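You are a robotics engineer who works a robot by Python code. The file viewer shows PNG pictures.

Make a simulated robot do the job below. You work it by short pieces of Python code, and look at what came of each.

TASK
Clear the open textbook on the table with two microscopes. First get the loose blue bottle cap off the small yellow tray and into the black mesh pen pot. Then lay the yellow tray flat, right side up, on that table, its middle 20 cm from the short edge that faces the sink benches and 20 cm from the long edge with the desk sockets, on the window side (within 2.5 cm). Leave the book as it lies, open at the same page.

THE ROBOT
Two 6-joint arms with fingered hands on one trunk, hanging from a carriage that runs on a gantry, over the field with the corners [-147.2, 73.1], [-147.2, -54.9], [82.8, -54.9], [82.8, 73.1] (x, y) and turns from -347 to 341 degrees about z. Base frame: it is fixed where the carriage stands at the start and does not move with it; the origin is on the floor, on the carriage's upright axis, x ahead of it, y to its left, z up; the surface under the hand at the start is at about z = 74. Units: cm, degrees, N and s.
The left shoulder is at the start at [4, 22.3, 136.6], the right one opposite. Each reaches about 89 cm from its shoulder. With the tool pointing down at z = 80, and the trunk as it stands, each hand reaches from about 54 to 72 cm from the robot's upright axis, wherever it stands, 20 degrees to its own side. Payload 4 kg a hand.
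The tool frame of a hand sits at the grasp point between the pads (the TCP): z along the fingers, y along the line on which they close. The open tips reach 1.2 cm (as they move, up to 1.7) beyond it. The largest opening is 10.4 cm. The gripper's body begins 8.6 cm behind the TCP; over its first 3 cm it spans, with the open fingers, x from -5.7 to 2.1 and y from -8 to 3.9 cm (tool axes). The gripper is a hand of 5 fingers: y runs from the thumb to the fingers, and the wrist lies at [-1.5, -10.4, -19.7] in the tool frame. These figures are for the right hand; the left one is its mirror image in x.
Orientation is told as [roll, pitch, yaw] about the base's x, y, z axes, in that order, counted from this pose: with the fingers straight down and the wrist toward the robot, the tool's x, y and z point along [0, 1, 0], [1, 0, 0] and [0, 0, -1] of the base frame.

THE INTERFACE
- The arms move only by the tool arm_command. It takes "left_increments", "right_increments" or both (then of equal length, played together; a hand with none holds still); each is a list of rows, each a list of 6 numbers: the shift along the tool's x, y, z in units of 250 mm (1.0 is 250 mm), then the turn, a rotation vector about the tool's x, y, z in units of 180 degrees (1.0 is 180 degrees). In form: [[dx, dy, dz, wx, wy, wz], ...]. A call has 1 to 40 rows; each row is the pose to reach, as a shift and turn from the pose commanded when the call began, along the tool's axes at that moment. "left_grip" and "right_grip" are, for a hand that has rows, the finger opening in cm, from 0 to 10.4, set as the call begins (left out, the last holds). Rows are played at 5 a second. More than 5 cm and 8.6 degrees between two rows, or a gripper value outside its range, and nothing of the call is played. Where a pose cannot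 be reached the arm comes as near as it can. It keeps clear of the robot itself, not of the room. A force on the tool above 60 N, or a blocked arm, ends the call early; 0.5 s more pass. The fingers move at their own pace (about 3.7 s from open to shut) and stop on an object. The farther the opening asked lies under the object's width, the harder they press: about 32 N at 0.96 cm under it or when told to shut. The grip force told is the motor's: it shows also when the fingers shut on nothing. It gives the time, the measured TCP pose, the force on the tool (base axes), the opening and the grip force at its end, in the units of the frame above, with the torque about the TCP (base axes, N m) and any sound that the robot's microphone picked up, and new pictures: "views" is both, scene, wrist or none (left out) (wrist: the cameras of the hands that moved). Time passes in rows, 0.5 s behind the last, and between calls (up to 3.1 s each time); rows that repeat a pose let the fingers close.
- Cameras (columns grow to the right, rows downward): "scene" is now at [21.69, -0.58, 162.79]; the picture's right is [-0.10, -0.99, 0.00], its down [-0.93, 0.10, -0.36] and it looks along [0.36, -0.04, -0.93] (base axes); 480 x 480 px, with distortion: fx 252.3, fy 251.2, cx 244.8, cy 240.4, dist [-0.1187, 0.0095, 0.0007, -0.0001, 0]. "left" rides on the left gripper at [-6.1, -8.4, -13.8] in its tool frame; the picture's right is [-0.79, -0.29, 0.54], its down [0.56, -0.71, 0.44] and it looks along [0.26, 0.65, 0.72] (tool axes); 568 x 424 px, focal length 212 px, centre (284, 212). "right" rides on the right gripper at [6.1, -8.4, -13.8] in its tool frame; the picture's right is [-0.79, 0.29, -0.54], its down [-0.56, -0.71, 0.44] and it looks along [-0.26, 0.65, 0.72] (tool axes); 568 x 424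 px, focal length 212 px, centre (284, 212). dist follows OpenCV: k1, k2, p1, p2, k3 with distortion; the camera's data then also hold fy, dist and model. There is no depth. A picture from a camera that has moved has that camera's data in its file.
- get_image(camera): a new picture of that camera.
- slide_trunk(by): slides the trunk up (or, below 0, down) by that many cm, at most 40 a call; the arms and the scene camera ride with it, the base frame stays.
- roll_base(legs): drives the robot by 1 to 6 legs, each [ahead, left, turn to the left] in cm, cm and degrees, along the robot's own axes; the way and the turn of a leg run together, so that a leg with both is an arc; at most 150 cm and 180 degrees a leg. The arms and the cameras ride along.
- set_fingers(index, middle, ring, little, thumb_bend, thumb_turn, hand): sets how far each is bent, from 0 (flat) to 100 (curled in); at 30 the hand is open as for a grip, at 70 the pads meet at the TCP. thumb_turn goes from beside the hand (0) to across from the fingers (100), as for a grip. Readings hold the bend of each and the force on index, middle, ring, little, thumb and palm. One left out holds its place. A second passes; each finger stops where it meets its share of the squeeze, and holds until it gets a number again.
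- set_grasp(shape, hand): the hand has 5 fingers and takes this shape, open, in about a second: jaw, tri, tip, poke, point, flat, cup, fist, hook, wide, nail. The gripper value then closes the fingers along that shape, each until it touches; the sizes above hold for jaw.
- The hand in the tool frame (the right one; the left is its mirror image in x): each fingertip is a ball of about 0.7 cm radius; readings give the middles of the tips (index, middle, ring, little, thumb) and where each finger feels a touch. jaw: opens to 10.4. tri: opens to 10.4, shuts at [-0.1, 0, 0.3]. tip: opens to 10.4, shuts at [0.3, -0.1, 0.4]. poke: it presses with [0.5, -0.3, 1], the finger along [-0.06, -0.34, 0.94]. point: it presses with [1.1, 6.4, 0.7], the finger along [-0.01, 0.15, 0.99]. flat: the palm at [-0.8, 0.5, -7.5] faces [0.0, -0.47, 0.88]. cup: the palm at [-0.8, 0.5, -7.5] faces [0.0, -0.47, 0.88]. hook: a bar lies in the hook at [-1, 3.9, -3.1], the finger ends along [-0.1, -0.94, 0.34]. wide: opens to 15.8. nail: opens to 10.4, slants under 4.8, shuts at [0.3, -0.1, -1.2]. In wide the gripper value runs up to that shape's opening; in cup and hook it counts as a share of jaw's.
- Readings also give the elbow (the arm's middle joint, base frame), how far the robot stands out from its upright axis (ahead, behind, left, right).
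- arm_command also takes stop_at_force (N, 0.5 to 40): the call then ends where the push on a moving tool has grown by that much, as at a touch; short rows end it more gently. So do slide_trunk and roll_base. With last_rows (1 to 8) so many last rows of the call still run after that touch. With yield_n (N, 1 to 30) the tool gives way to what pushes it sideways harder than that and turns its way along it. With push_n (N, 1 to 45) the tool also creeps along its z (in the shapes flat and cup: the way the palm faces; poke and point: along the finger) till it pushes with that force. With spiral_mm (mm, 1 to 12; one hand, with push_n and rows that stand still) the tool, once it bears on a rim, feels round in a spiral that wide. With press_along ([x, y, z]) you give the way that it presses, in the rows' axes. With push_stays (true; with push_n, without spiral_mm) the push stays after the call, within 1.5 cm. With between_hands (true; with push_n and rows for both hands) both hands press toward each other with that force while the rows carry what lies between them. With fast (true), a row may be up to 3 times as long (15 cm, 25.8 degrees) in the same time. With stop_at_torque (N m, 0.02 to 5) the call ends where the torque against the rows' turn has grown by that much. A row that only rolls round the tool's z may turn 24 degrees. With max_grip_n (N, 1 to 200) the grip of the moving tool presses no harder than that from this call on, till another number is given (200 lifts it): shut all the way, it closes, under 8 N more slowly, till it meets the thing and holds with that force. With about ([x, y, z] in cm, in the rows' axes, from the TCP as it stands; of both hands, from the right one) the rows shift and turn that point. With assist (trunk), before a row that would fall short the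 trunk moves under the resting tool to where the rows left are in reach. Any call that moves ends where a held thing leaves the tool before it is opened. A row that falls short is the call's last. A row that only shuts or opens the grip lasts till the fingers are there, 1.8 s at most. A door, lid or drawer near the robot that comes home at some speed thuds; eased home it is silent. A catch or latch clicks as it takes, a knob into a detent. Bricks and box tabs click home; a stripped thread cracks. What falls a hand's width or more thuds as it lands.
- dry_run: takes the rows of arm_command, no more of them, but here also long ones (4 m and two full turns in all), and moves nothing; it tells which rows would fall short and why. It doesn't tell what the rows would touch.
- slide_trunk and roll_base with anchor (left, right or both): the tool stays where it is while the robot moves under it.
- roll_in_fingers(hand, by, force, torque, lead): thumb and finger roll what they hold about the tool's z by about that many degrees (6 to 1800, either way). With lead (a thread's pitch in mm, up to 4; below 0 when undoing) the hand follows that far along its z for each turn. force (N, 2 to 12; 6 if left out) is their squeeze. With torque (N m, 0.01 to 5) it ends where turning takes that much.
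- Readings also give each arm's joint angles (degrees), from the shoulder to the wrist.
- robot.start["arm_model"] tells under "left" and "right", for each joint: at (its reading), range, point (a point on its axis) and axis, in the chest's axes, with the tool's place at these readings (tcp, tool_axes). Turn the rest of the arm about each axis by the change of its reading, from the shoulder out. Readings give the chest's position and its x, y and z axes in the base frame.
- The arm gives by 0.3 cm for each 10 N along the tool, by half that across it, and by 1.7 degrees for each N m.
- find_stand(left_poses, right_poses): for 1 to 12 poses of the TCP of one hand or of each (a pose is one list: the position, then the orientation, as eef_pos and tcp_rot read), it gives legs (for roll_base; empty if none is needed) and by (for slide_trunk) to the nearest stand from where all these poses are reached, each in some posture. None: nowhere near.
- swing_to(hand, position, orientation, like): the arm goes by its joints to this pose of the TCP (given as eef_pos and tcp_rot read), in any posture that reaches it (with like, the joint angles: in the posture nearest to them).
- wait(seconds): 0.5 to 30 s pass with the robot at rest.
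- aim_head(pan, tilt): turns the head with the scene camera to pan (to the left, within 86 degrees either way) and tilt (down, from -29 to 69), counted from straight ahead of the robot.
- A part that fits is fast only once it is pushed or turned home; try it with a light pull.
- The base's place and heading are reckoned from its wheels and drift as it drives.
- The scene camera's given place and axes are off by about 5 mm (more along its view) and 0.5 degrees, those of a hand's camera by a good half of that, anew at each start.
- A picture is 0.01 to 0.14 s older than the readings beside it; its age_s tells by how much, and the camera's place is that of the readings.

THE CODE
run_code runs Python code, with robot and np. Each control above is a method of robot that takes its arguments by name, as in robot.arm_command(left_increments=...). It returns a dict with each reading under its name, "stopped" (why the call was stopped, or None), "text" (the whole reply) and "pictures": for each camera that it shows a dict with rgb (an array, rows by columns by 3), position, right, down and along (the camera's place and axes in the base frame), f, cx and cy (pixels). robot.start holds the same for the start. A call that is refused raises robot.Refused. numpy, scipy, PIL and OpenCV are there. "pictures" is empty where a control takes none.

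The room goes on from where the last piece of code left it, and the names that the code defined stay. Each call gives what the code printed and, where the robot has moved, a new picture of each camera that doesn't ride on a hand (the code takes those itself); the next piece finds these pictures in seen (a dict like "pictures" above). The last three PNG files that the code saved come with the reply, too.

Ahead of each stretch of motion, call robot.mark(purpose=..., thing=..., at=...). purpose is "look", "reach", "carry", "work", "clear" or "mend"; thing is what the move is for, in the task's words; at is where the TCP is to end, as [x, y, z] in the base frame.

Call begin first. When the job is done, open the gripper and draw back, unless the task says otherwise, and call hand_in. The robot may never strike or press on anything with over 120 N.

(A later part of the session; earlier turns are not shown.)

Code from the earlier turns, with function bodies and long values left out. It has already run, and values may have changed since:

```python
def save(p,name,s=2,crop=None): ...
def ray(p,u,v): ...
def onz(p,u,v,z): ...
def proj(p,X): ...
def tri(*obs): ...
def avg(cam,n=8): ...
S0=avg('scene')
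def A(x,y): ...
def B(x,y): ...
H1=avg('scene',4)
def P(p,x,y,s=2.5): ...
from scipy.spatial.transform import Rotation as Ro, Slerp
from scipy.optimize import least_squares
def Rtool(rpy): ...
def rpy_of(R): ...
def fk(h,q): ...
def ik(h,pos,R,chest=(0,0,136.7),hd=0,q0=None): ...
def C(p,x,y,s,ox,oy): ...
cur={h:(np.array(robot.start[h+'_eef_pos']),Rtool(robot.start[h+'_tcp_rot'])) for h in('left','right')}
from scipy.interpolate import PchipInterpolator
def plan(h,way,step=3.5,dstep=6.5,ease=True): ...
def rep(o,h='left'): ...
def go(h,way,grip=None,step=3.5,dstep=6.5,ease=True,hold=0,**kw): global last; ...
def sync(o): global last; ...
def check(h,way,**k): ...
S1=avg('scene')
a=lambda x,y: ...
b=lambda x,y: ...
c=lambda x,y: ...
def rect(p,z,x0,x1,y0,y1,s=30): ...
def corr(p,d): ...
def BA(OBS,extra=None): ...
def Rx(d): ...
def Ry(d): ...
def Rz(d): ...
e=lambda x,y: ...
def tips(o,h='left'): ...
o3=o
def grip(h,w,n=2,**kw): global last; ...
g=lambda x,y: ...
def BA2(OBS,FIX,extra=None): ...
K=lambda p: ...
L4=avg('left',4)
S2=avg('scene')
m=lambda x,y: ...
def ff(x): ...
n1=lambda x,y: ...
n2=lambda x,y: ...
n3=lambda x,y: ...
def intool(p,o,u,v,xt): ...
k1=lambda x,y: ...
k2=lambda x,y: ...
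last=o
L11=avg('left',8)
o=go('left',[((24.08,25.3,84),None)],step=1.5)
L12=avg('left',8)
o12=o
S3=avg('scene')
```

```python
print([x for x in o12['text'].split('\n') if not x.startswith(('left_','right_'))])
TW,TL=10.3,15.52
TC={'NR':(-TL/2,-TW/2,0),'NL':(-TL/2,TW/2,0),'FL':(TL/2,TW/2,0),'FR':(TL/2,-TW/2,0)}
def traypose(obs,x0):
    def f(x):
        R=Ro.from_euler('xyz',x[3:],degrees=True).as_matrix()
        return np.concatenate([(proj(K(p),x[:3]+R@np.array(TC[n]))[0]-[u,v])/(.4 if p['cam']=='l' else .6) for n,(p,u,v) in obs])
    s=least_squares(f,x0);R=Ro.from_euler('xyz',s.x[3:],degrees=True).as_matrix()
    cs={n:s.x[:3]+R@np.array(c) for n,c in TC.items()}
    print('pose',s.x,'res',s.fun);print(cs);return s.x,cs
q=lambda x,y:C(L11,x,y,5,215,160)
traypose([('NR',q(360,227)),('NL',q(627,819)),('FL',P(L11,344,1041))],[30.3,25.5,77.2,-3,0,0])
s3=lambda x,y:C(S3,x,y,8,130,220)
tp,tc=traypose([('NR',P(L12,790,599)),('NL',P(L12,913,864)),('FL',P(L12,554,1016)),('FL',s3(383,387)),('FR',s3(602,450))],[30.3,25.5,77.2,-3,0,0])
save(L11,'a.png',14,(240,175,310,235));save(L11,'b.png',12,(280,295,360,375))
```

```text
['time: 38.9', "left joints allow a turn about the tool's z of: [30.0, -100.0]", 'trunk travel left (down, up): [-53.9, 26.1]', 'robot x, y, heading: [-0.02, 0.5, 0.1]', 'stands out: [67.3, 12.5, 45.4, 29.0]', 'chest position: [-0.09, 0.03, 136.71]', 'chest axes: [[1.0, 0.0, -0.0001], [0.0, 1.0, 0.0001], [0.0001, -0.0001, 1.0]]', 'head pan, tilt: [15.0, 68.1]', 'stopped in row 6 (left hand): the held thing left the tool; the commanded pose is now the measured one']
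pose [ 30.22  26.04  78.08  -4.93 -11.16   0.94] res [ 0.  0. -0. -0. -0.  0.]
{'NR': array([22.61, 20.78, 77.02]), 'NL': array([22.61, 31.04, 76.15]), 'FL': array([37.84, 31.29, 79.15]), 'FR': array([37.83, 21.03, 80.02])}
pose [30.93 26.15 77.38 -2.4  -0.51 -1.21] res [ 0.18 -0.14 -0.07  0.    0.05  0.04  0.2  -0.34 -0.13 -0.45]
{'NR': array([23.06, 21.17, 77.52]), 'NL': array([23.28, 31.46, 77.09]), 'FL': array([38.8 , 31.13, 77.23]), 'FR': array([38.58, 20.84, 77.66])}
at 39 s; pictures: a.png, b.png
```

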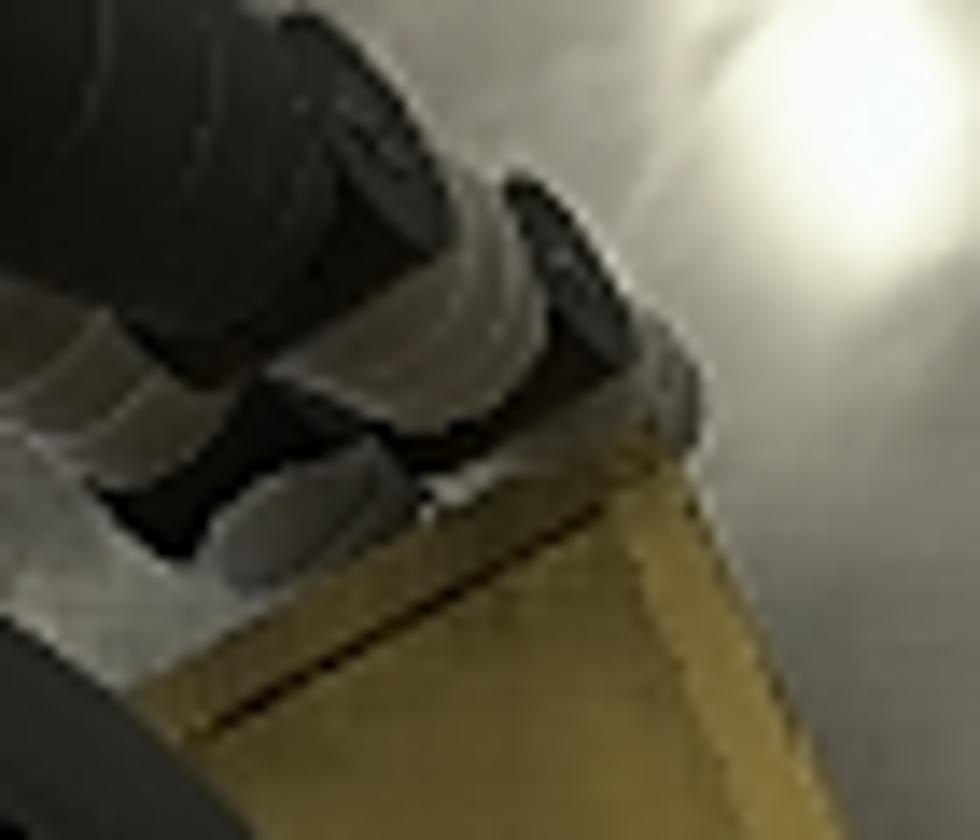

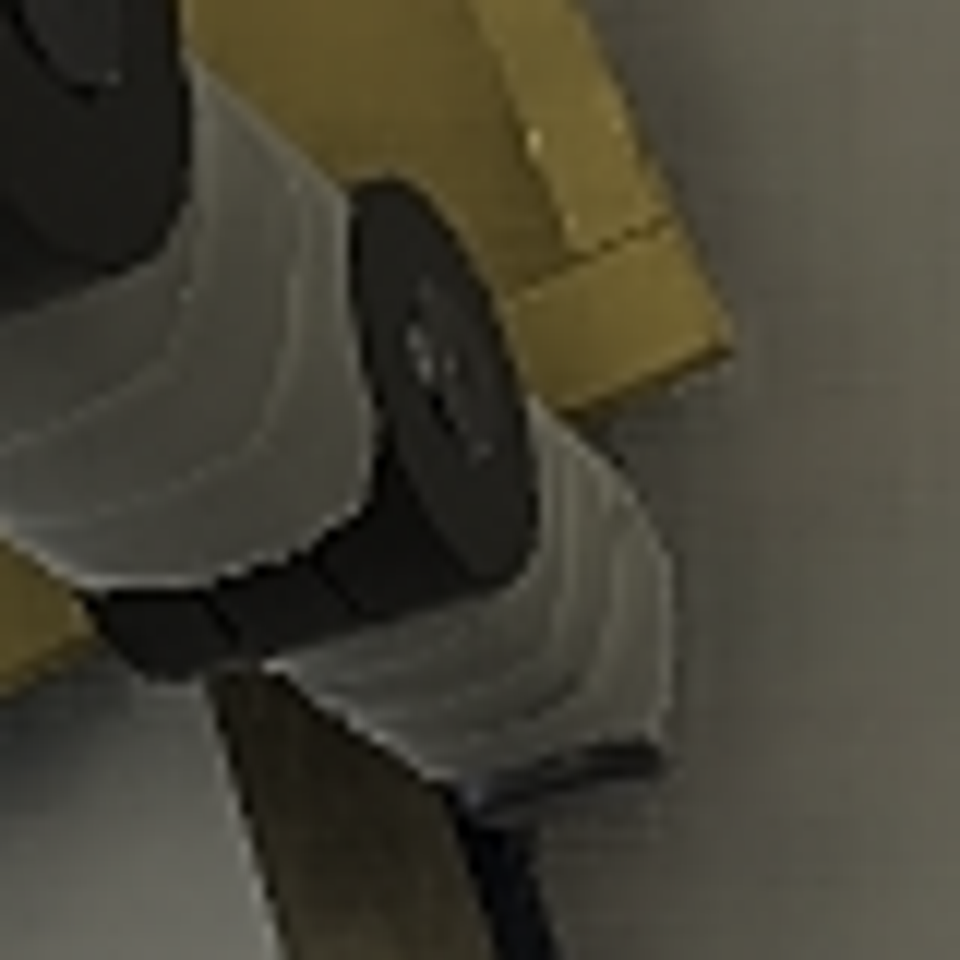

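```python
for xt in(-.9,):
    print('thumb IP',intool(L4,o3,*C(L4,403,765,6,240,170)[1:],xt),'MCP',intool(L4,o3,*C(L4,252,735,6,240,170)[1:],xt-.2))
print('right chair back',[onz(*P(K(S0),x,y),80) for x,y in[(538,1020),(560,1060),(897,985),(548,965),(820,930)]])
print('left chair back',[onz(*P(K(S1),x,y),80) for x,y in[(360,985),(335,968),(130,888)]])
Rp=Rx(-2.8)@Rtool((0,-52,0));print(rpy_of(Rp),Rp[:,2])
way=[((23,25.8,84),Rtool((0,-25,-45))),((21.3,26.2,81),Rx(-2.8)@Rtool((0,-49,-5))),((21.8,26.2,77.7),Rp)]
check('left',way+[((25.2,26.2,77.35),None),((28,26.2,90),None)])
```

```text
thumb IP [-0.9  -3.9  -1.76] MCP [-1.1  -4.19 -4.85]
right chair back [array([ 2.75, 10.51, 80.  ]), array([-1.87,  8.34, 80.  ]), array([  1.23, -32.3 ,  80.  ]), array([ 8.77,  8.85, 80.  ]), array([  8.94, -23.99,  80.  ])]
left chair back [array([-1.85, 27.04, 80.  ]), array([-1.02, 30.7 , 80.  ]), array([-1.72, 61.44, 80.  ])]
[ -4.54 -51.91   3.58] [ 0.79 -0.03 -0.61]
[24.  25.4 83.4] [-26.  29.   0. 121.  66. -81. -77.] 0.0 elb [ -7.  39. 108.] wr [ 25.  37. 102.] ax [-0.2  -0.74  0.64]
[23.9 25.4 83.5] [-28.  31.   0. 121.  68. -75. -75.] 0.0 elb [ -7.  40. 109.] wr [ 24.  38. 102.] ax [-0.19 -0.73  0.66]
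[23.8 25.5 83.7] [-32.  35.   0. 122.  72. -65. -74.] 0.0 elb [ -8.  42. 111.] wr [ 22.  39. 102.] ax [-0.16 -0.72  0.68]
[23.7 25.5 83.8] [-35.  38.   0. 122.  76. -57. -72.] 0.0 elb [ -9.  43. 113.] wr [ 20.  39. 101.] ax [-0.13 -0.7   0.7 ]
[23.6 25.6 83.9] [-39.  40.   0. 122.  79. -48. -72.] 0.0 elb [-10.  44. 114.] wr [ 19.  40. 100.] ax [-0.08 -0.68  0.73]
[23.4 25.6 84. ] [-42.  41.   0. 122.  83. -40. -72.] 0.0 elb [-11.  45. 115.] wr [ 17.  40. 100.] ax [-0.02 -0.65  0.76]
[23.3 25.7 84. ] [-44.  42.   0. 122.  87. -33. -74.] 0.0 elb [-12.  45. 116.] wr [15. 40. 99.] ax [ 0.05 -0.6   0.8 ]
[23.1 25.8 84. ] [-47.  42.   0. 121.  94. -27. -77.] 0.0 elb [-13.  45. 117.] wr [13. 40. 98.] ax [ 0.14 -0.53  0.84]
[23.  25.8 84. ] [-48.  43.   0. 120. 104. -21. -84.] 0.0 elb [-13.  46. 118.] wr [11. 39. 97.] ax [ 0.26 -0.39  0.88]
[22.7 25.9 83.9] [ -49.   44.    0.  117.  129.  -16. -107.] 0.0 elb [-13.  46. 118.] wr [ 9. 39. 96.] ax [ 0.48 -0.02  0.88]
[22.5 25.9 83.8] [ -49.   43.    0.  111.  158.  -19. -135.] 0.0 elb [-13.  46. 118.] wr [ 7. 38. 95.] ax [0.59 0.44 0.68]
[22.2 26.  83.5] [ -48.   38.    0.  107.  164.  -22. -142.] 1.21 elb [-14.  44. 117.] wr [ 6. 36. 93.] ax [0.55 0.59 0.59]
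[21.9 26.1 83.1] [ -47.   33.    0.  104.  164.  -23. -144.] 3.16 elb [-15.  41. 115.] wr [ 5. 34. 91.] ax [0.5  0.66 0.56]
[21.6 26.1 82.6] [ -45.   28.    0.  101.  164.  -25. -146.] 5.25 elb [-16.  39. 113.] wr [ 5. 33. 90.] ax [0.45 0.72 0.53]
[21.4 26.2 82. ] [ -44.   25.    0.   98.  164.  -26. -147.] 7.47 elb [-16.  37. 112.] wr [ 5. 31. 89.] ax [0.42 0.76 0.5 ]
[21.3 26.2 81.2] [ -42.   21.    0.   96.  164.  -28. -148.] 9.78 elb [-15.  35. 111.] wr [ 5. 30. 87.] ax [0.38 0.8  0.47]
[21.6 26.2 78.2] [ -38.   18.    0.   87.  164.  -33. -149.] 11.68 elb [-14.  33. 109.] wr [ 6. 30. 84.] ax [0.36 0.83 0.44]
[24.6 26.2 77.4] [ -34.   18.    0.   85.  164.  -32. -148.] 11.26 elb [-12.  33. 108.] wr [ 8. 30. 84.] ax [0.33 0.83 0.45]
[26.2 26.2 77.9] [ -33.   19.    0.   87.  164.  -29. -148.] 10.87 elb [-11.  33. 108.] wr [10. 30. 84.] ax [0.32 0.82 0.47]
[27.2 26.2 80.3] [ -35.   19.    0.   95.  164.  -22. -146.] 10.83 elb [-12.  34. 108.] wr [11. 29. 87.] ax [0.31 0.82 0.49]
[27.8 26.2 84.4] [ -38.   20.    0.  106.  164.  -12. -145.] 11.03 elb [-13.  34. 109.] wr [12. 27. 92.] ax [0.3  0.81 0.51]
[28.  26.2 88. ] [-49.   8.   0. 127.  68.   7. -59.] 5.22 elb [-20.  27. 112.] wr [ 8. 28. 97.] ax [ 0.16 -0.47  0.87]
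[28.  26.2 90. ] [-51.   9.   0. 129.  68.   8. -58.] 4.44 elb [-21.  28. 113.] wr [ 8. 28. 98.] ax [ 0.13 -0.48  0.87]
left hand would fall short: row 12, 13, 14, 15, 16, 17, 18, 19, 20, 21, 22, 23 (row 12: joint 4 at its end (1 is at the shoulder); short by 0.3 cm and 5.0 degrees; another posture of the arm reaches the last pose; with assist the robot looks for a place from which the rows are in reach)
left fingertips at the last pose, as now bent (base frame): [[31.4, 25.3, 93.9], [31.5, 27.3, 93.9], [23.1, 28.8, 92.7], [22.5, 30.5, 92.9], [25.1, 25.9, 85.7]]
at 39 s; pictures: scene
```

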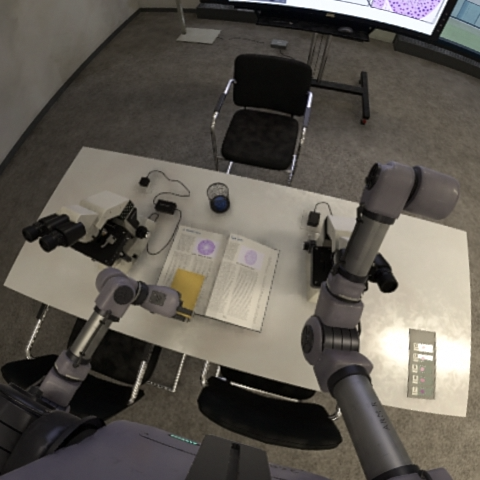

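```python
chest=np.array(last['chest position']);qn=np.array(last['left_joint angles'])
for pos in[(20.5,26.2,81),(21.8,26.2,77.7),(25.2,26.2,77.35),(28,26.2,90)]:
    qq,e_,pts,ax=ik('left',pos,Rp,chest,0,[-35,0,0,75,0,50,0]);print(pos,qq.round(1),round(e_,2),pts[3],pts[5])
qe=ik('left',(20.5,26.2,81),Rp,chest,0,[-35,0,0,75,0,50,0])[0]
for t in np.linspace(0,1,13):
    qq=qn+(qe-qn)*t;p_,R_,pts,ax=fk('left',qq);print(round(t,2),qq.round(0),p_+chest,rpy_of(R_).round(0),(pts[5]+chest).round(0))
save(S2,'a.png',5,(0,290,240,480));save(H1,'b.png',5,(80,290,260,480))
```

```text
(20.5, 26.2, 81) [-46.   -1.    0.   85.4  -1.   49.6   2.7] 0.0 [-18.73  21.72 110.63] [-1.47 27.89 84.83]
(21.8, 26.2, 77.7) [-39.9  -0.9   0.   75.7  -0.8  53.1   2.6] 0.0 [-15.81  21.79 108.36] [-0.17 27.89 81.53]
(25.2, 26.2, 77.35) [-36.   -0.9   0.   75.1  -0.7  50.    2.5] 0.0 [-13.87  21.79 107.11] [ 3.23 27.89 81.18]
(28, 26.2, 90) [-47.7  -1.5   0.  108.7  -2.4  28.    3.9] 0.0 [-19.51  21.45 111.34] [ 6.03 27.89 93.83]
0.0 [-25.  28.   0. 121.  64. -83. -78.] [23.92 25.31 83.47] [ -0.  -3. -90.] [ 25.  37. 103.]
0.08 [-27.  25.   0. 118.  59. -72. -71.] [25.58 25.84 81.08] [  1.  -2. -76.] [ 24.  37. 100.]
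0.17 [-29.  23.   0. 115.  53. -61. -64.] [26.92 26.83 78.93] [  3.  -2. -63.] [22. 37. 98.]
0.25 [-30.  21.   0. 112.  48. -50. -58.] [27.87 28.13 77.13] [  5.  -3. -50.] [20. 37. 96.]
0.33 [-32.  18.   0. 109.  42. -39. -51.] [28.41 29.54 75.74] [  8.  -5. -39.] [18. 36. 94.]
0.42 [-34.  16.   0. 106.  37. -28. -44.] [28.54 30.88 74.83] [ 10.  -9. -30.] [16. 36. 93.]
0.5 [-36.  13.   0. 103.  32. -17. -37.] [28.3  31.97 74.41] [ 11. -13. -22.] [14. 35. 91.]
0.58 [-37.  11.   0. 100.  26.  -6. -31.] [27.72 32.63 74.49] [ 12. -19. -15.] [11. 34. 90.]
0.67 [-39.   9.   0.  97.  21.   5. -24.] [26.86 32.72 75.05] [ 12. -25. -10.] [ 9. 33. 88.]
0.75 [-41.   6.   0.  94.  15.  16. -17.] [25.71 32.15 76.03] [ 10. -32.  -6.] [ 6. 32. 87.]
0.83 [-43.   4.   0.  91.  10.  27. -11.] [24.29 30.85 77.38] [  7. -39.  -3.] [ 4. 31. 86.]
0.92 [-44.   1.   0.  88.   4.  39.  -4.] [22.57 28.85 79.05] [  3. -46.  -0.] [ 1. 30. 85.]
1.0 [-46.  -1.   0.  85.  -1.  50.   3.] [20.5 26.2 81. ] [ -5. -52.   4.] [-1. 28. 85.]
at 39 s; pictures: a.png, b.png
```

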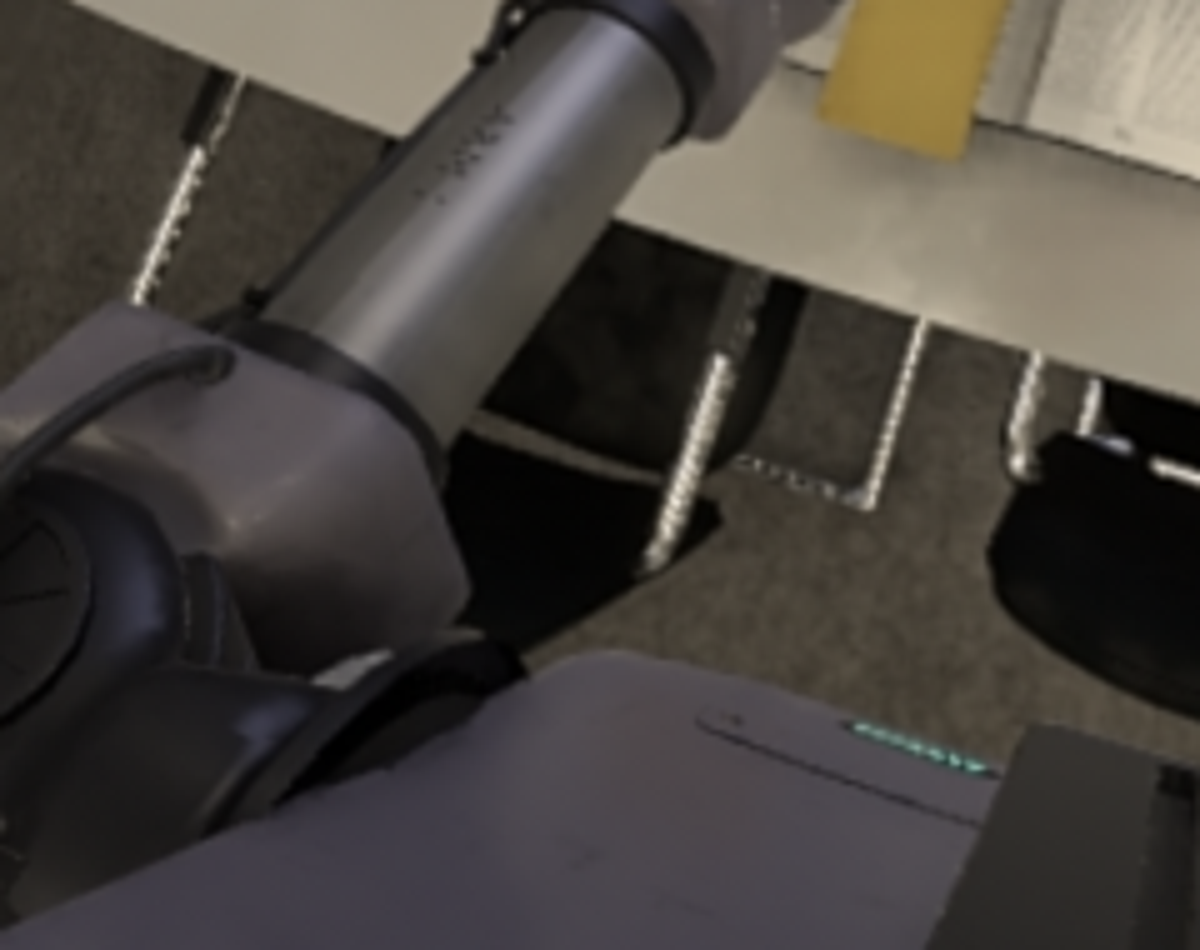

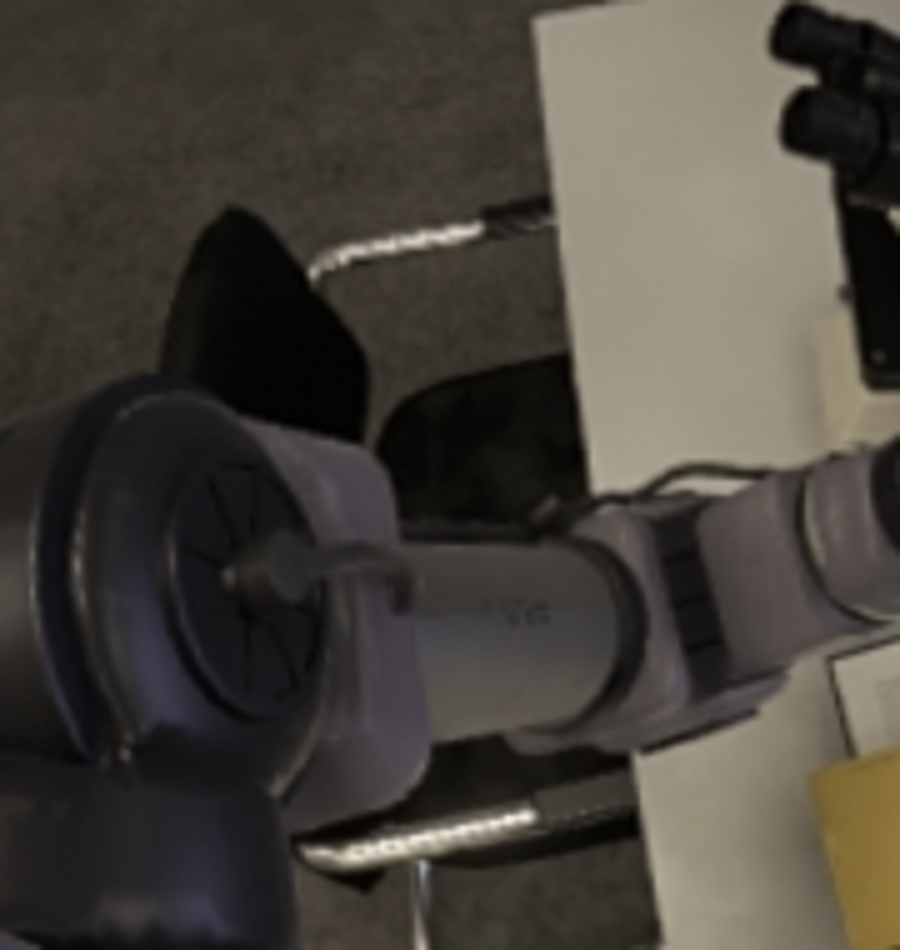

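```python
def solve3(h,pos,qw,q0,chest):
    def f(x):
        return fk(h,np.r_[x[0],x[1],0,x[2],qw])[0]+chest-pos
    s=least_squares(f,np.array(q0)[[0,1,3]]);return np.r_[s.x[0],s.x[1],0,s.x[2],qw]
pend=np.array([21.6,26.2,77.8])
qe=ik('left',pend,Rp,chest,0,[-35,0,0,75,0,50,0])[0]
p0,R0_=cur['left']
pos=PchipInterpolator([0,.35,.65,.87,1],np.array([p0,(24,26,84),(23,26.2,83),(21.2,26.2,80.3),pend]))
sc=PchipInterpolator([0,.3,.6,.8,1],[0,.55,.93,1,1])
Q=[];PP=[];RR=[];qq=qn
for t in np.linspace(0,1,201):
    qw=np.array([qn[4]+(qe[4]-qn[4])*sc(t),qn[5]+(qe[5]-qn[5])*t,qn[6]+(qe[6]-qn[6])*sc(t)])
    qq=solve3('left',pos(t),qw,qq,chest);Q.append(qq);PP.append(pos(t));RR.append(fk('left',qq)[1])
Q=np.array(Q);PP=np.array(PP);RR=np.array(RR)
def rows_of(h,pp,RR):
    p0,R0_=cur[h]
    return [list(map(float,np.r_[R0_.T@(p-p0)/25,Ro.from_matrix(R0_.T@R).as_rotvec()/np.pi])) for p,R in zip(pp,RR)]
i0=np.argmin(abs(Q[:,5]));ii=list(np.round(np.r_[3,np.linspace(9,i0-5,14),np.linspace(i0+6,188,6),196,200]).astype(int))
Rprev=R0_
for i in ii:
    print(i,Q[i].round(0),PP[i],rpy_of(RR[i]).round(0),np.degrees(Ro.from_matrix(RR[i]@Rprev.T).magnitude()).round(1));Rprev=RR[i]
rows=rows_of('left',PP[ii],RR[ii])
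print(robot.dry_run(left_increments=rows)['text'])
```

```text
3 [-26.  27.   0. 122.  62. -81. -75.] [24.03 25.39 83.39] [  0.  -2. -87.] 3.4
9 [-29.  27.   0. 124.  58. -77. -70.] [24.03 25.46 83.51] [  1.  -1. -81.] 6.1
17 [-32.  26.   0. 126.  53. -72. -64.] [24.03 25.55 83.65] [  2.   1. -73.] 8.1
26 [-35.  24.   0. 128.  47. -66. -57.] [24.03 25.65 83.78] [  3.   1. -64.] 9.0
34 [-38.  22.   0. 129.  42. -60. -51.] [24.02 25.73 83.86] [  4.  -0. -56.] 8.0
42 [-40.  20.   0. 129.  38. -55. -45.] [24.02 25.81 83.92] [  5.  -2. -49.] 7.8
51 [-43.  18.   0. 129.  33. -48. -39.] [24.01 25.88 83.97] [  5.  -4. -40.] 8.7
59 [-45.  15.   0. 129.  29. -43. -34.] [24.01 25.94 83.99] [  5.  -6. -33.] 7.5
67 [-46.  12.   0. 128.  25. -38. -29.] [24.   25.98 84.  ] [  4.  -9. -26.] 7.3
75 [-48.   9.   0. 127.  21. -32. -24.] [23.99 26.02 83.99] [  3. -11. -19.] 7.3
84 [-49.   5.   0. 126.  17. -26. -19.] [23.92 26.07 83.93] [  2. -14. -12.] 7.6
92 [-50.   2.   0. 124.  13. -21. -14.] [23.81 26.1  83.83] [  1. -17.  -7.] 5.9
100 [-50.   0.   0. 122.  10. -15. -10.] [23.68 26.14 83.7 ] [ -1. -20.  -2.] 4.9
109 [-51.  -2.   0. 119.   6.  -9.  -6.] [23.49 26.17 83.52] [ -2. -22.   1.] 4.3
117 [-51.  -2.   0. 117.   4.  -3.  -4.] [23.31 26.19 83.34] [ -2. -25.   3.] 3.1
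128 [-51.  -3.   0. 113.   2.   4.  -1.] [23.05 26.2  83.05] [ -3. -29.   4.] 3.9
140 [-51.  -3.   0. 109.   1.  12.   1.] [22.62 26.2  82.62] [ -3. -33.   5.] 3.9
152 [-51.  -2.   0. 104.  -1.  20.   2.] [21.97 26.2  81.92] [ -4. -36.   4.] 3.7
164 [-50.  -2.   0.  98.  -1.  29.   3.] [21.39 26.2  81.06] [ -4. -40.   4.] 3.8
176 [-47.  -1.   0.  92.  -1.  37.   3.] [21.2  26.2  80.14] [ -4. -44.   4.] 4.0
188 [-44.  -1.   0.  84.  -1.  45.   3.] [21.3  26.2  79.06] [ -4. -48.   4.] 4.0
196 [-42.  -1.   0.  79.  -1.  50.   3.] [21.47 26.2  78.23] [ -4. -51.   4.] 2.6
200 [-40.  -1.   0.  76.  -1.  53.   3.] [21.6 26.2 77.8] [ -5. -52.   4.] 1.3
every row is in reach
left fingertips at the last pose, as now bent (base frame): [[25.1, 25.3, 81.7], [25.1, 27.3, 81.6], [16.7, 28.9, 80.5], [16.1, 30.5, 80.7], [18.7, 25.9, 73.5]]
at 39 s; pictures: scene
```

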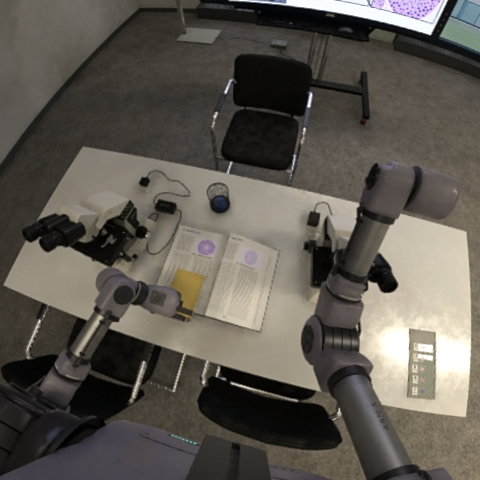

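```python
ii=list(np.round(np.r_[3,np.linspace(9,84,12),93,104,117,128,142,156,170,182,191,196]).astype(int))
rows=rows_of('left',PP[ii],RR[ii])
print(robot.dry_run(left_increments=rows)['text'])
robot.mark(purpose="mend",thing="yellow tray",at=[25.2,26.2,77.35])
o=robot.arm_command(left_increments=rows,left_grip=3.0,stop_at_force=6);rep(o);last=o
if o['stopped'] is None: cur['left']=(PP[ii[-1]],RR[ii[-1]])
else: sync(o)
print(cur['left'][0],rpy_of(cur['left'][1]));print(tips(o))
L13=avg('left',8);L13['cam']='l';o13=o
save(L13,'a.png',2.5);save(L13,'b.png',6,(230,160,400,340))
```

```text
every row is in reach
left fingertips at the last pose, as now bent (base frame): [[25.0, 25.3, 82.0], [25.1, 27.3, 82.0], [16.6, 28.9, 81.1], [16.0, 30.5, 81.2], [18.5, 25.9, 74.0]]
stopped None t 44.9
  eef_pos [21.42, 26.25, 78.19]
  tcp_rot [-4.5, -50.9, 3.7]
  force [0.6, -0.5, 0.3]
  width 2.87
  finger_force 0.0
  finger forces [0.1, 0.0, 0.0, 0.0, 0.0, 0.0]
  fingertips [[-0.72, 2.15, 0.35], [1.04, 2.18, 0.41], [2.63, -0.74, -5.49], [4.23, -1.06, -6.21], [0.07, -2.24, 0.28]]
  joint angles [-42.0, -0.9, 0.0, 79.3, -0.6, 50.7, 2.5]
  elbow [-16.88, 21.92, 108.97]
  base [-0.02, 0.5, 0.1] [-0.07, 0.01, 136.71] []
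[21.47 26.2  78.23] [ -4.44 -50.64   3.56]
[[23.05 25.61 79.67]
 [23.11 27.37 79.57]
 [16.68 29.   80.94]
 [15.91 30.61 81.06]
 [20.23 26.22 76.27]]
at 45 s; pictures: scene, a.png, b.png
```

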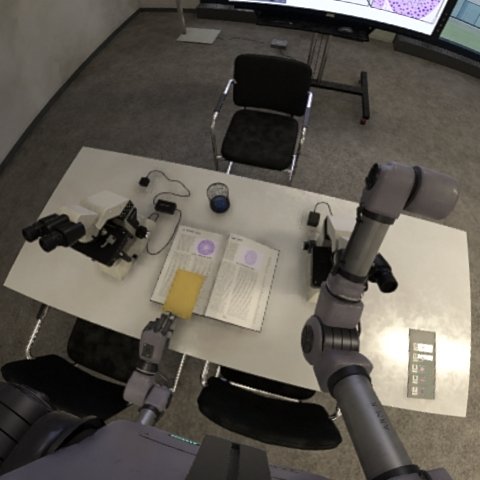

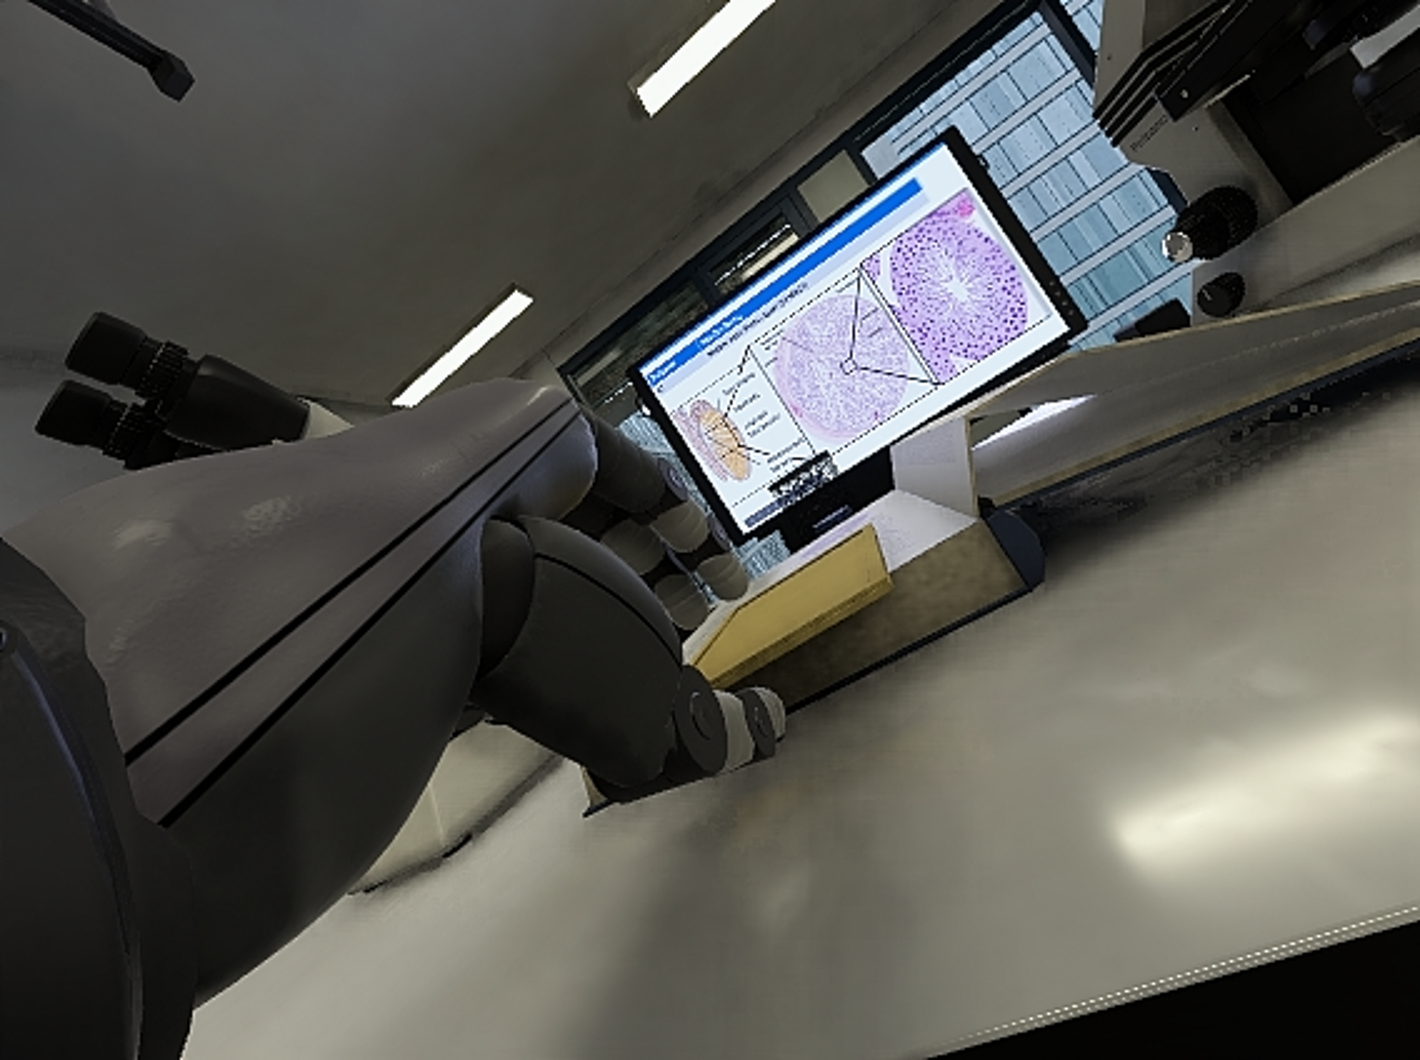

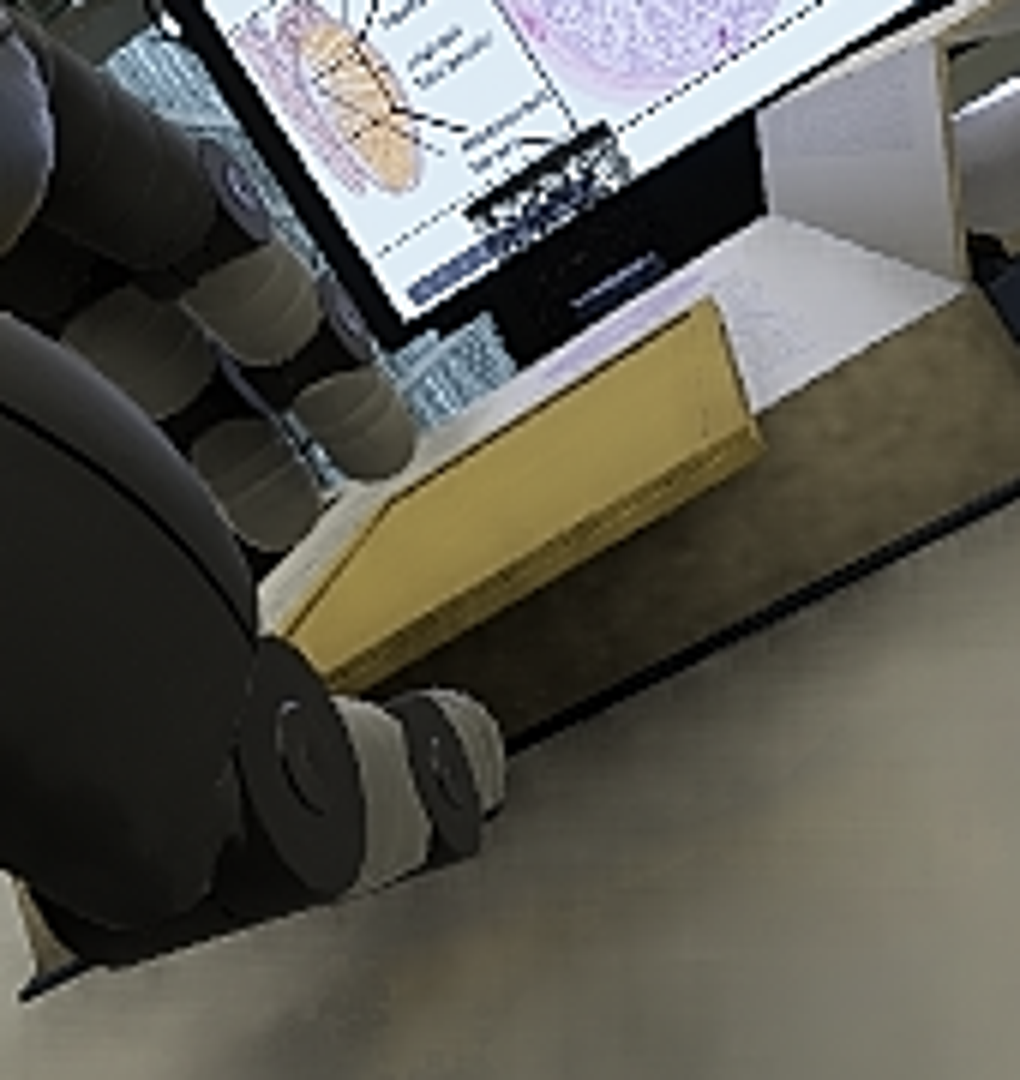

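```python
w=lambda x,y:C(L13,x,y,6,230,160)
def onx(p,u,v,x):
    o_,w_=ray(K(p),u,v);return o_+w_*(x-o_[0])/w_[0]
print('NR top',onx(*w(756,421),23.06),'bottom',onx(*w(767,446),23.06))
print('mid top',onx(*w(500,583),23.17),'bottom',onx(*w(510,603),23.17))
print('cover bottom',onx(*w(800,620),25.6),onx(*w(22,1003),25.6),'gut',onx(*w(965,285),25.87))
print('table edge',onx(*P(L13,1400,912),12.45),onx(*P(L13,960,1035),12.45))
tp,tc=traypose([('NR',P(L12,790,599)),('NL',P(L12,913,864)),('FL',P(L12,554,1016)),('FL',s3(383,387)),('FR',s3(602,450)),('NR',w(756,421)),('FR',w(712,293)),('FL',w(381,500))],[30.3,25.5,77.2,-3,0,0])
print(K(L13)['position'])
```

```text
NR top [23.06 21.06 77.21] bottom [23.06 21.11 76.86]
mid top [23.17 25.2  76.95] bottom [23.17 25.23 76.63]
cover bottom [25.6  22.19 73.74] [25.6  37.89 73.89] gut [25.87 17.65 76.87]
table edge [12.45 18.16 73.8 ] [12.45 23.05 73.83]
pose [31.   26.11 77.14 -1.23 -0.36 -0.97] res [ 1.16  2.49 -1.55 -1.63  2.11 -0.25  0.48 -0.37  0.34 -0.45 -1.25  0.21
 -0.13 -1.   -1.26 -1.26]
{'NR': array([23.16, 21.1 , 77.2 ]), 'NL': array([23.33, 31.39, 76.98]), 'FL': array([38.85, 31.13, 77.08]), 'FR': array([38.67, 20.83, 77.3 ])}
[ 5.83 20.42 80.8 ]
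at 45 s; pictures: none, as the robot has not moved
```

```python
o=go('left',[((22.7,26.2,77.2),Rp),((25.15,26.2,77.1),Rp)],step=.6,ease=False,stop_at_force=2.5)
print(tips(o))
if o['stopped'] is None:
    o=grip('left',0,n=1,max_grip_n=12);print(o.get('left_mean force'),o['left_wrist_torque']);print(tips(o))
L14=avg('left',8);L14['cam']='l';o14=o;S4=avg('scene');S4['cam']='s'
save(L14,'b.png',6,(230,160,400,340));save(S4,'c.png',8,(130,220,260,350))
```

```text
stopped None t 47.0
  eef_pos [25.12, 26.17, 77.07]
  tcp_rot [-4.2, -51.9, 3.6]
  force [-0.3, -0.1, -0.2]
  width 2.87
  finger_force 0.0
  finger forces [0.0, 0.0, 0.0, 0.1, 0.0, 0.1]
  fingertips [[-0.72, 2.15, 0.35], [1.04, 2.18, 0.41], [2.63, -0.74, -5.49], [4.23, -1.06, -6.21], [0.07, -2.24, 0.28]]
  joint angles [-36.0, -1.0, 0.0, 74.8, -0.6, 50.0, 2.1]
  elbow [-14.02, 21.45, 107.05]
  base [-0.02, 0.5, 0.1] [-0.08, 0.02, 136.71] []
[[26.72 25.53 78.58]
 [26.78 27.28 78.49]
 [20.33 28.9  79.75]
 [19.55 30.5  79.87]
 [23.96 26.15 75.13]]
stopped None t 48.9
  eef_pos [25.1, 26.24, 77.26]
  tcp_rot [-3.8, -52.5, 3.3]
  force [-1.0, -0.3, 2.2]
  width 0.62
  finger_force 12.4
  finger forces [4.1, 12.5, 0.1, 0.0, 14.2, 0.1]
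  fingertips [[-0.62, 0.81, 0.33], [0.99, 0.97, 0.39], [2.59, -0.74, -6.03], [4.14, -0.92, -6.58], [0.04, -1.17, 0.29]]
  joint angles [-36.0, -1.0, 0.0, 74.6, -0.5, 51.1, 1.8]
  elbow [-14.02, 21.45, 107.05]
  base [-0.02, 0.5, 0.1] [-0.09, 0.03, 136.71] [('left_touch', [[-0.63, 0.47, 0.74], [1.05, 0.77, 1.16], None, None, [0.06, -1.29, -1.11]])]
[-0.25, -0.02, 0.88] [0.14, -0.45, 0.05]
[[25.86 25.64 77.73]
 [25.99 27.26 77.75]
 [19.85 28.93 80.23]
 [19.3  30.48 80.36]
 [24.62 26.23 76.15]]
at 49 s; pictures: scene, b.png, c.png
```

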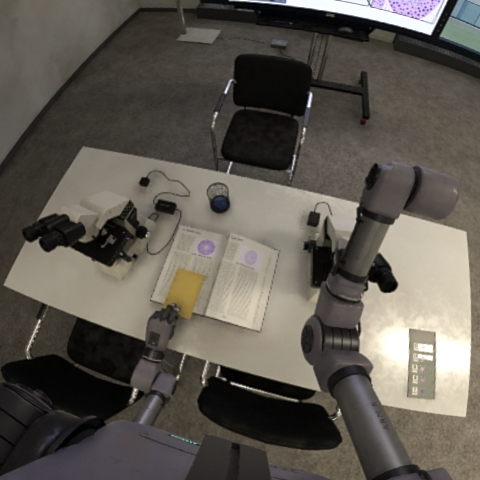

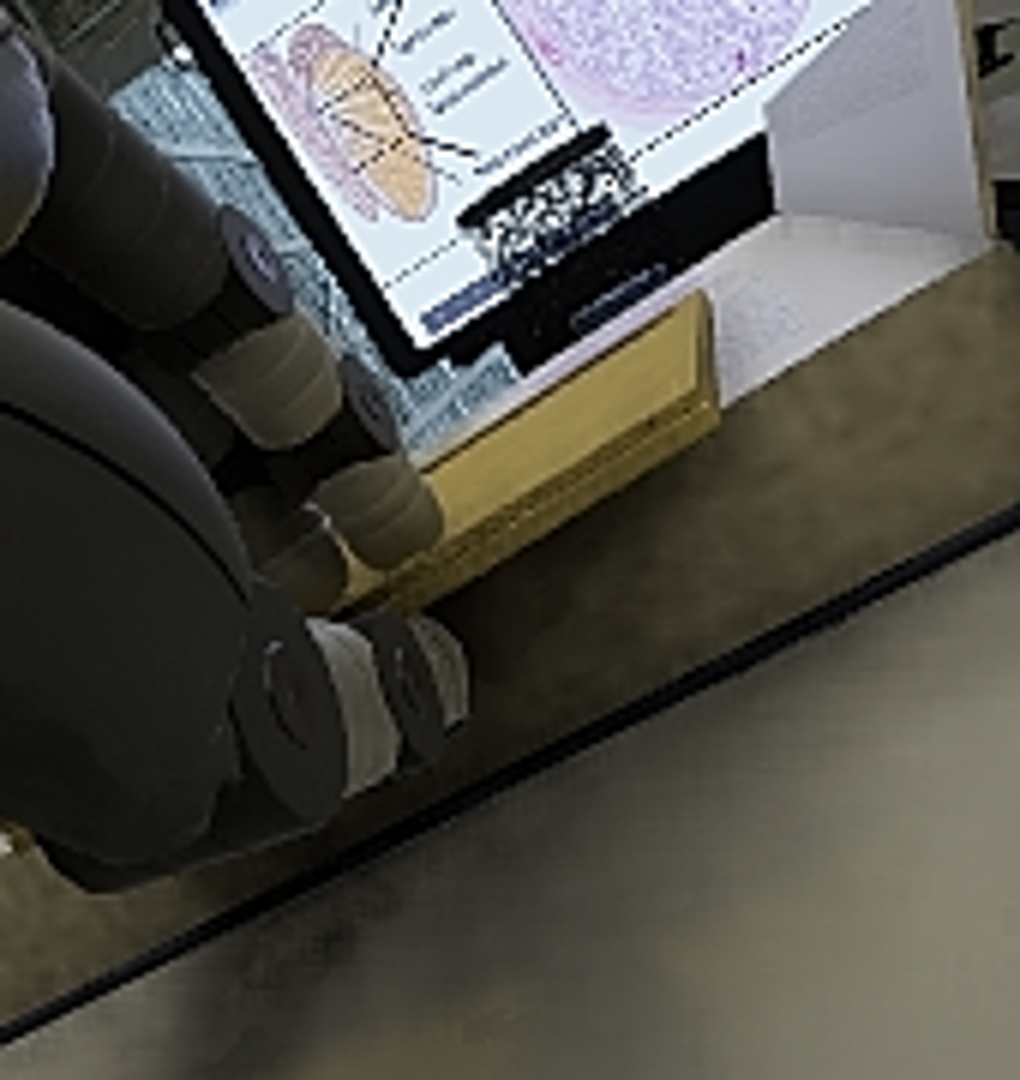

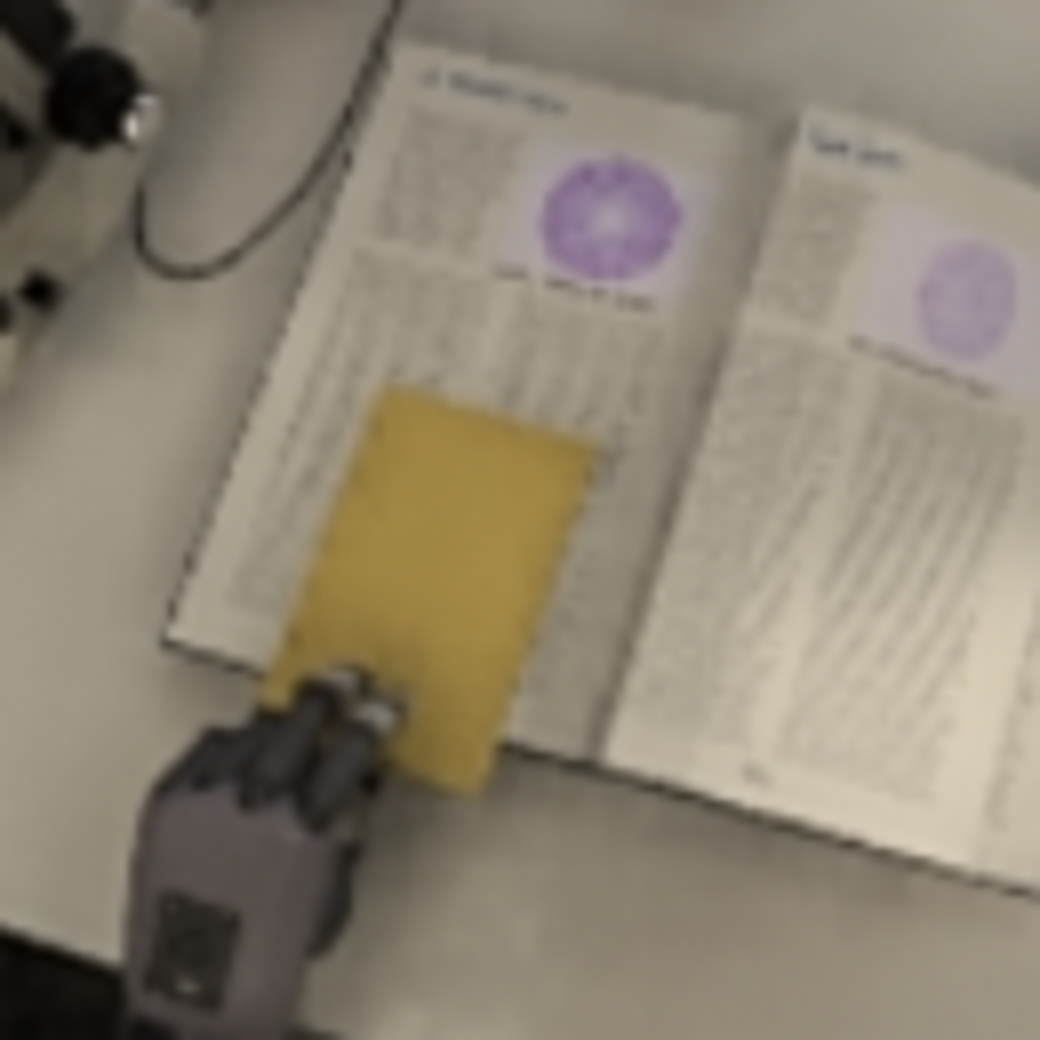

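```python
robot.mark(purpose="carry",thing="yellow tray",at=[59.5,-56,76])
o=go('left',[((25.35,26.2,79.5),Rp),((26.3,26.2,82.7),Rp),((27.3,26.2,86),Rp),((27.5,26.2,90),Rp)],step=1.2)
print(o['left_wrist_torque'])
L15=avg('left',8);L15['cam']='l';o15=o;S5=avg('scene');S5['cam']='s'
save(L15,'a.png',2.5);save(L15,'b.png',6,(230,160,400,340));save(S5,'c.png',8,(130,220,260,350))
```

```text
stopped None t 51.9
  eef_pos [27.38, 26.22, 90.03]
  tcp_rot [-4.1, -51.8, 3.3]
  force [-0.4, 0.3, -0.1]
  width 0.33
  finger_force 11.9
  finger forces [5.8, 4.7, 0.1, 0.0, 10.7, 0.0]
  fingertips [[-0.63, 0.56, 0.25], [0.94, 0.41, 0.3], [2.69, -0.46, -6.58], [4.29, -0.75, -7.15], [-0.01, -0.83, 0.21]]
  joint angles [-48.8, -1.8, 0.0, 109.4, -2.5, 28.2, 3.6]
  elbow [-19.83, 21.02, 111.62]
  base [-0.02, 0.5, 0.1] [-0.09, 0.03, 136.71] [('left_touch', [[-0.57, 0.05, 0.29], [0.93, 0.07, 0.22], None, None, [0.04, -0.22, 0.19]])]
[0.02, 0.01, 0.0]
at 52 s; pictures: scene, a.png, b.png, c.png
```

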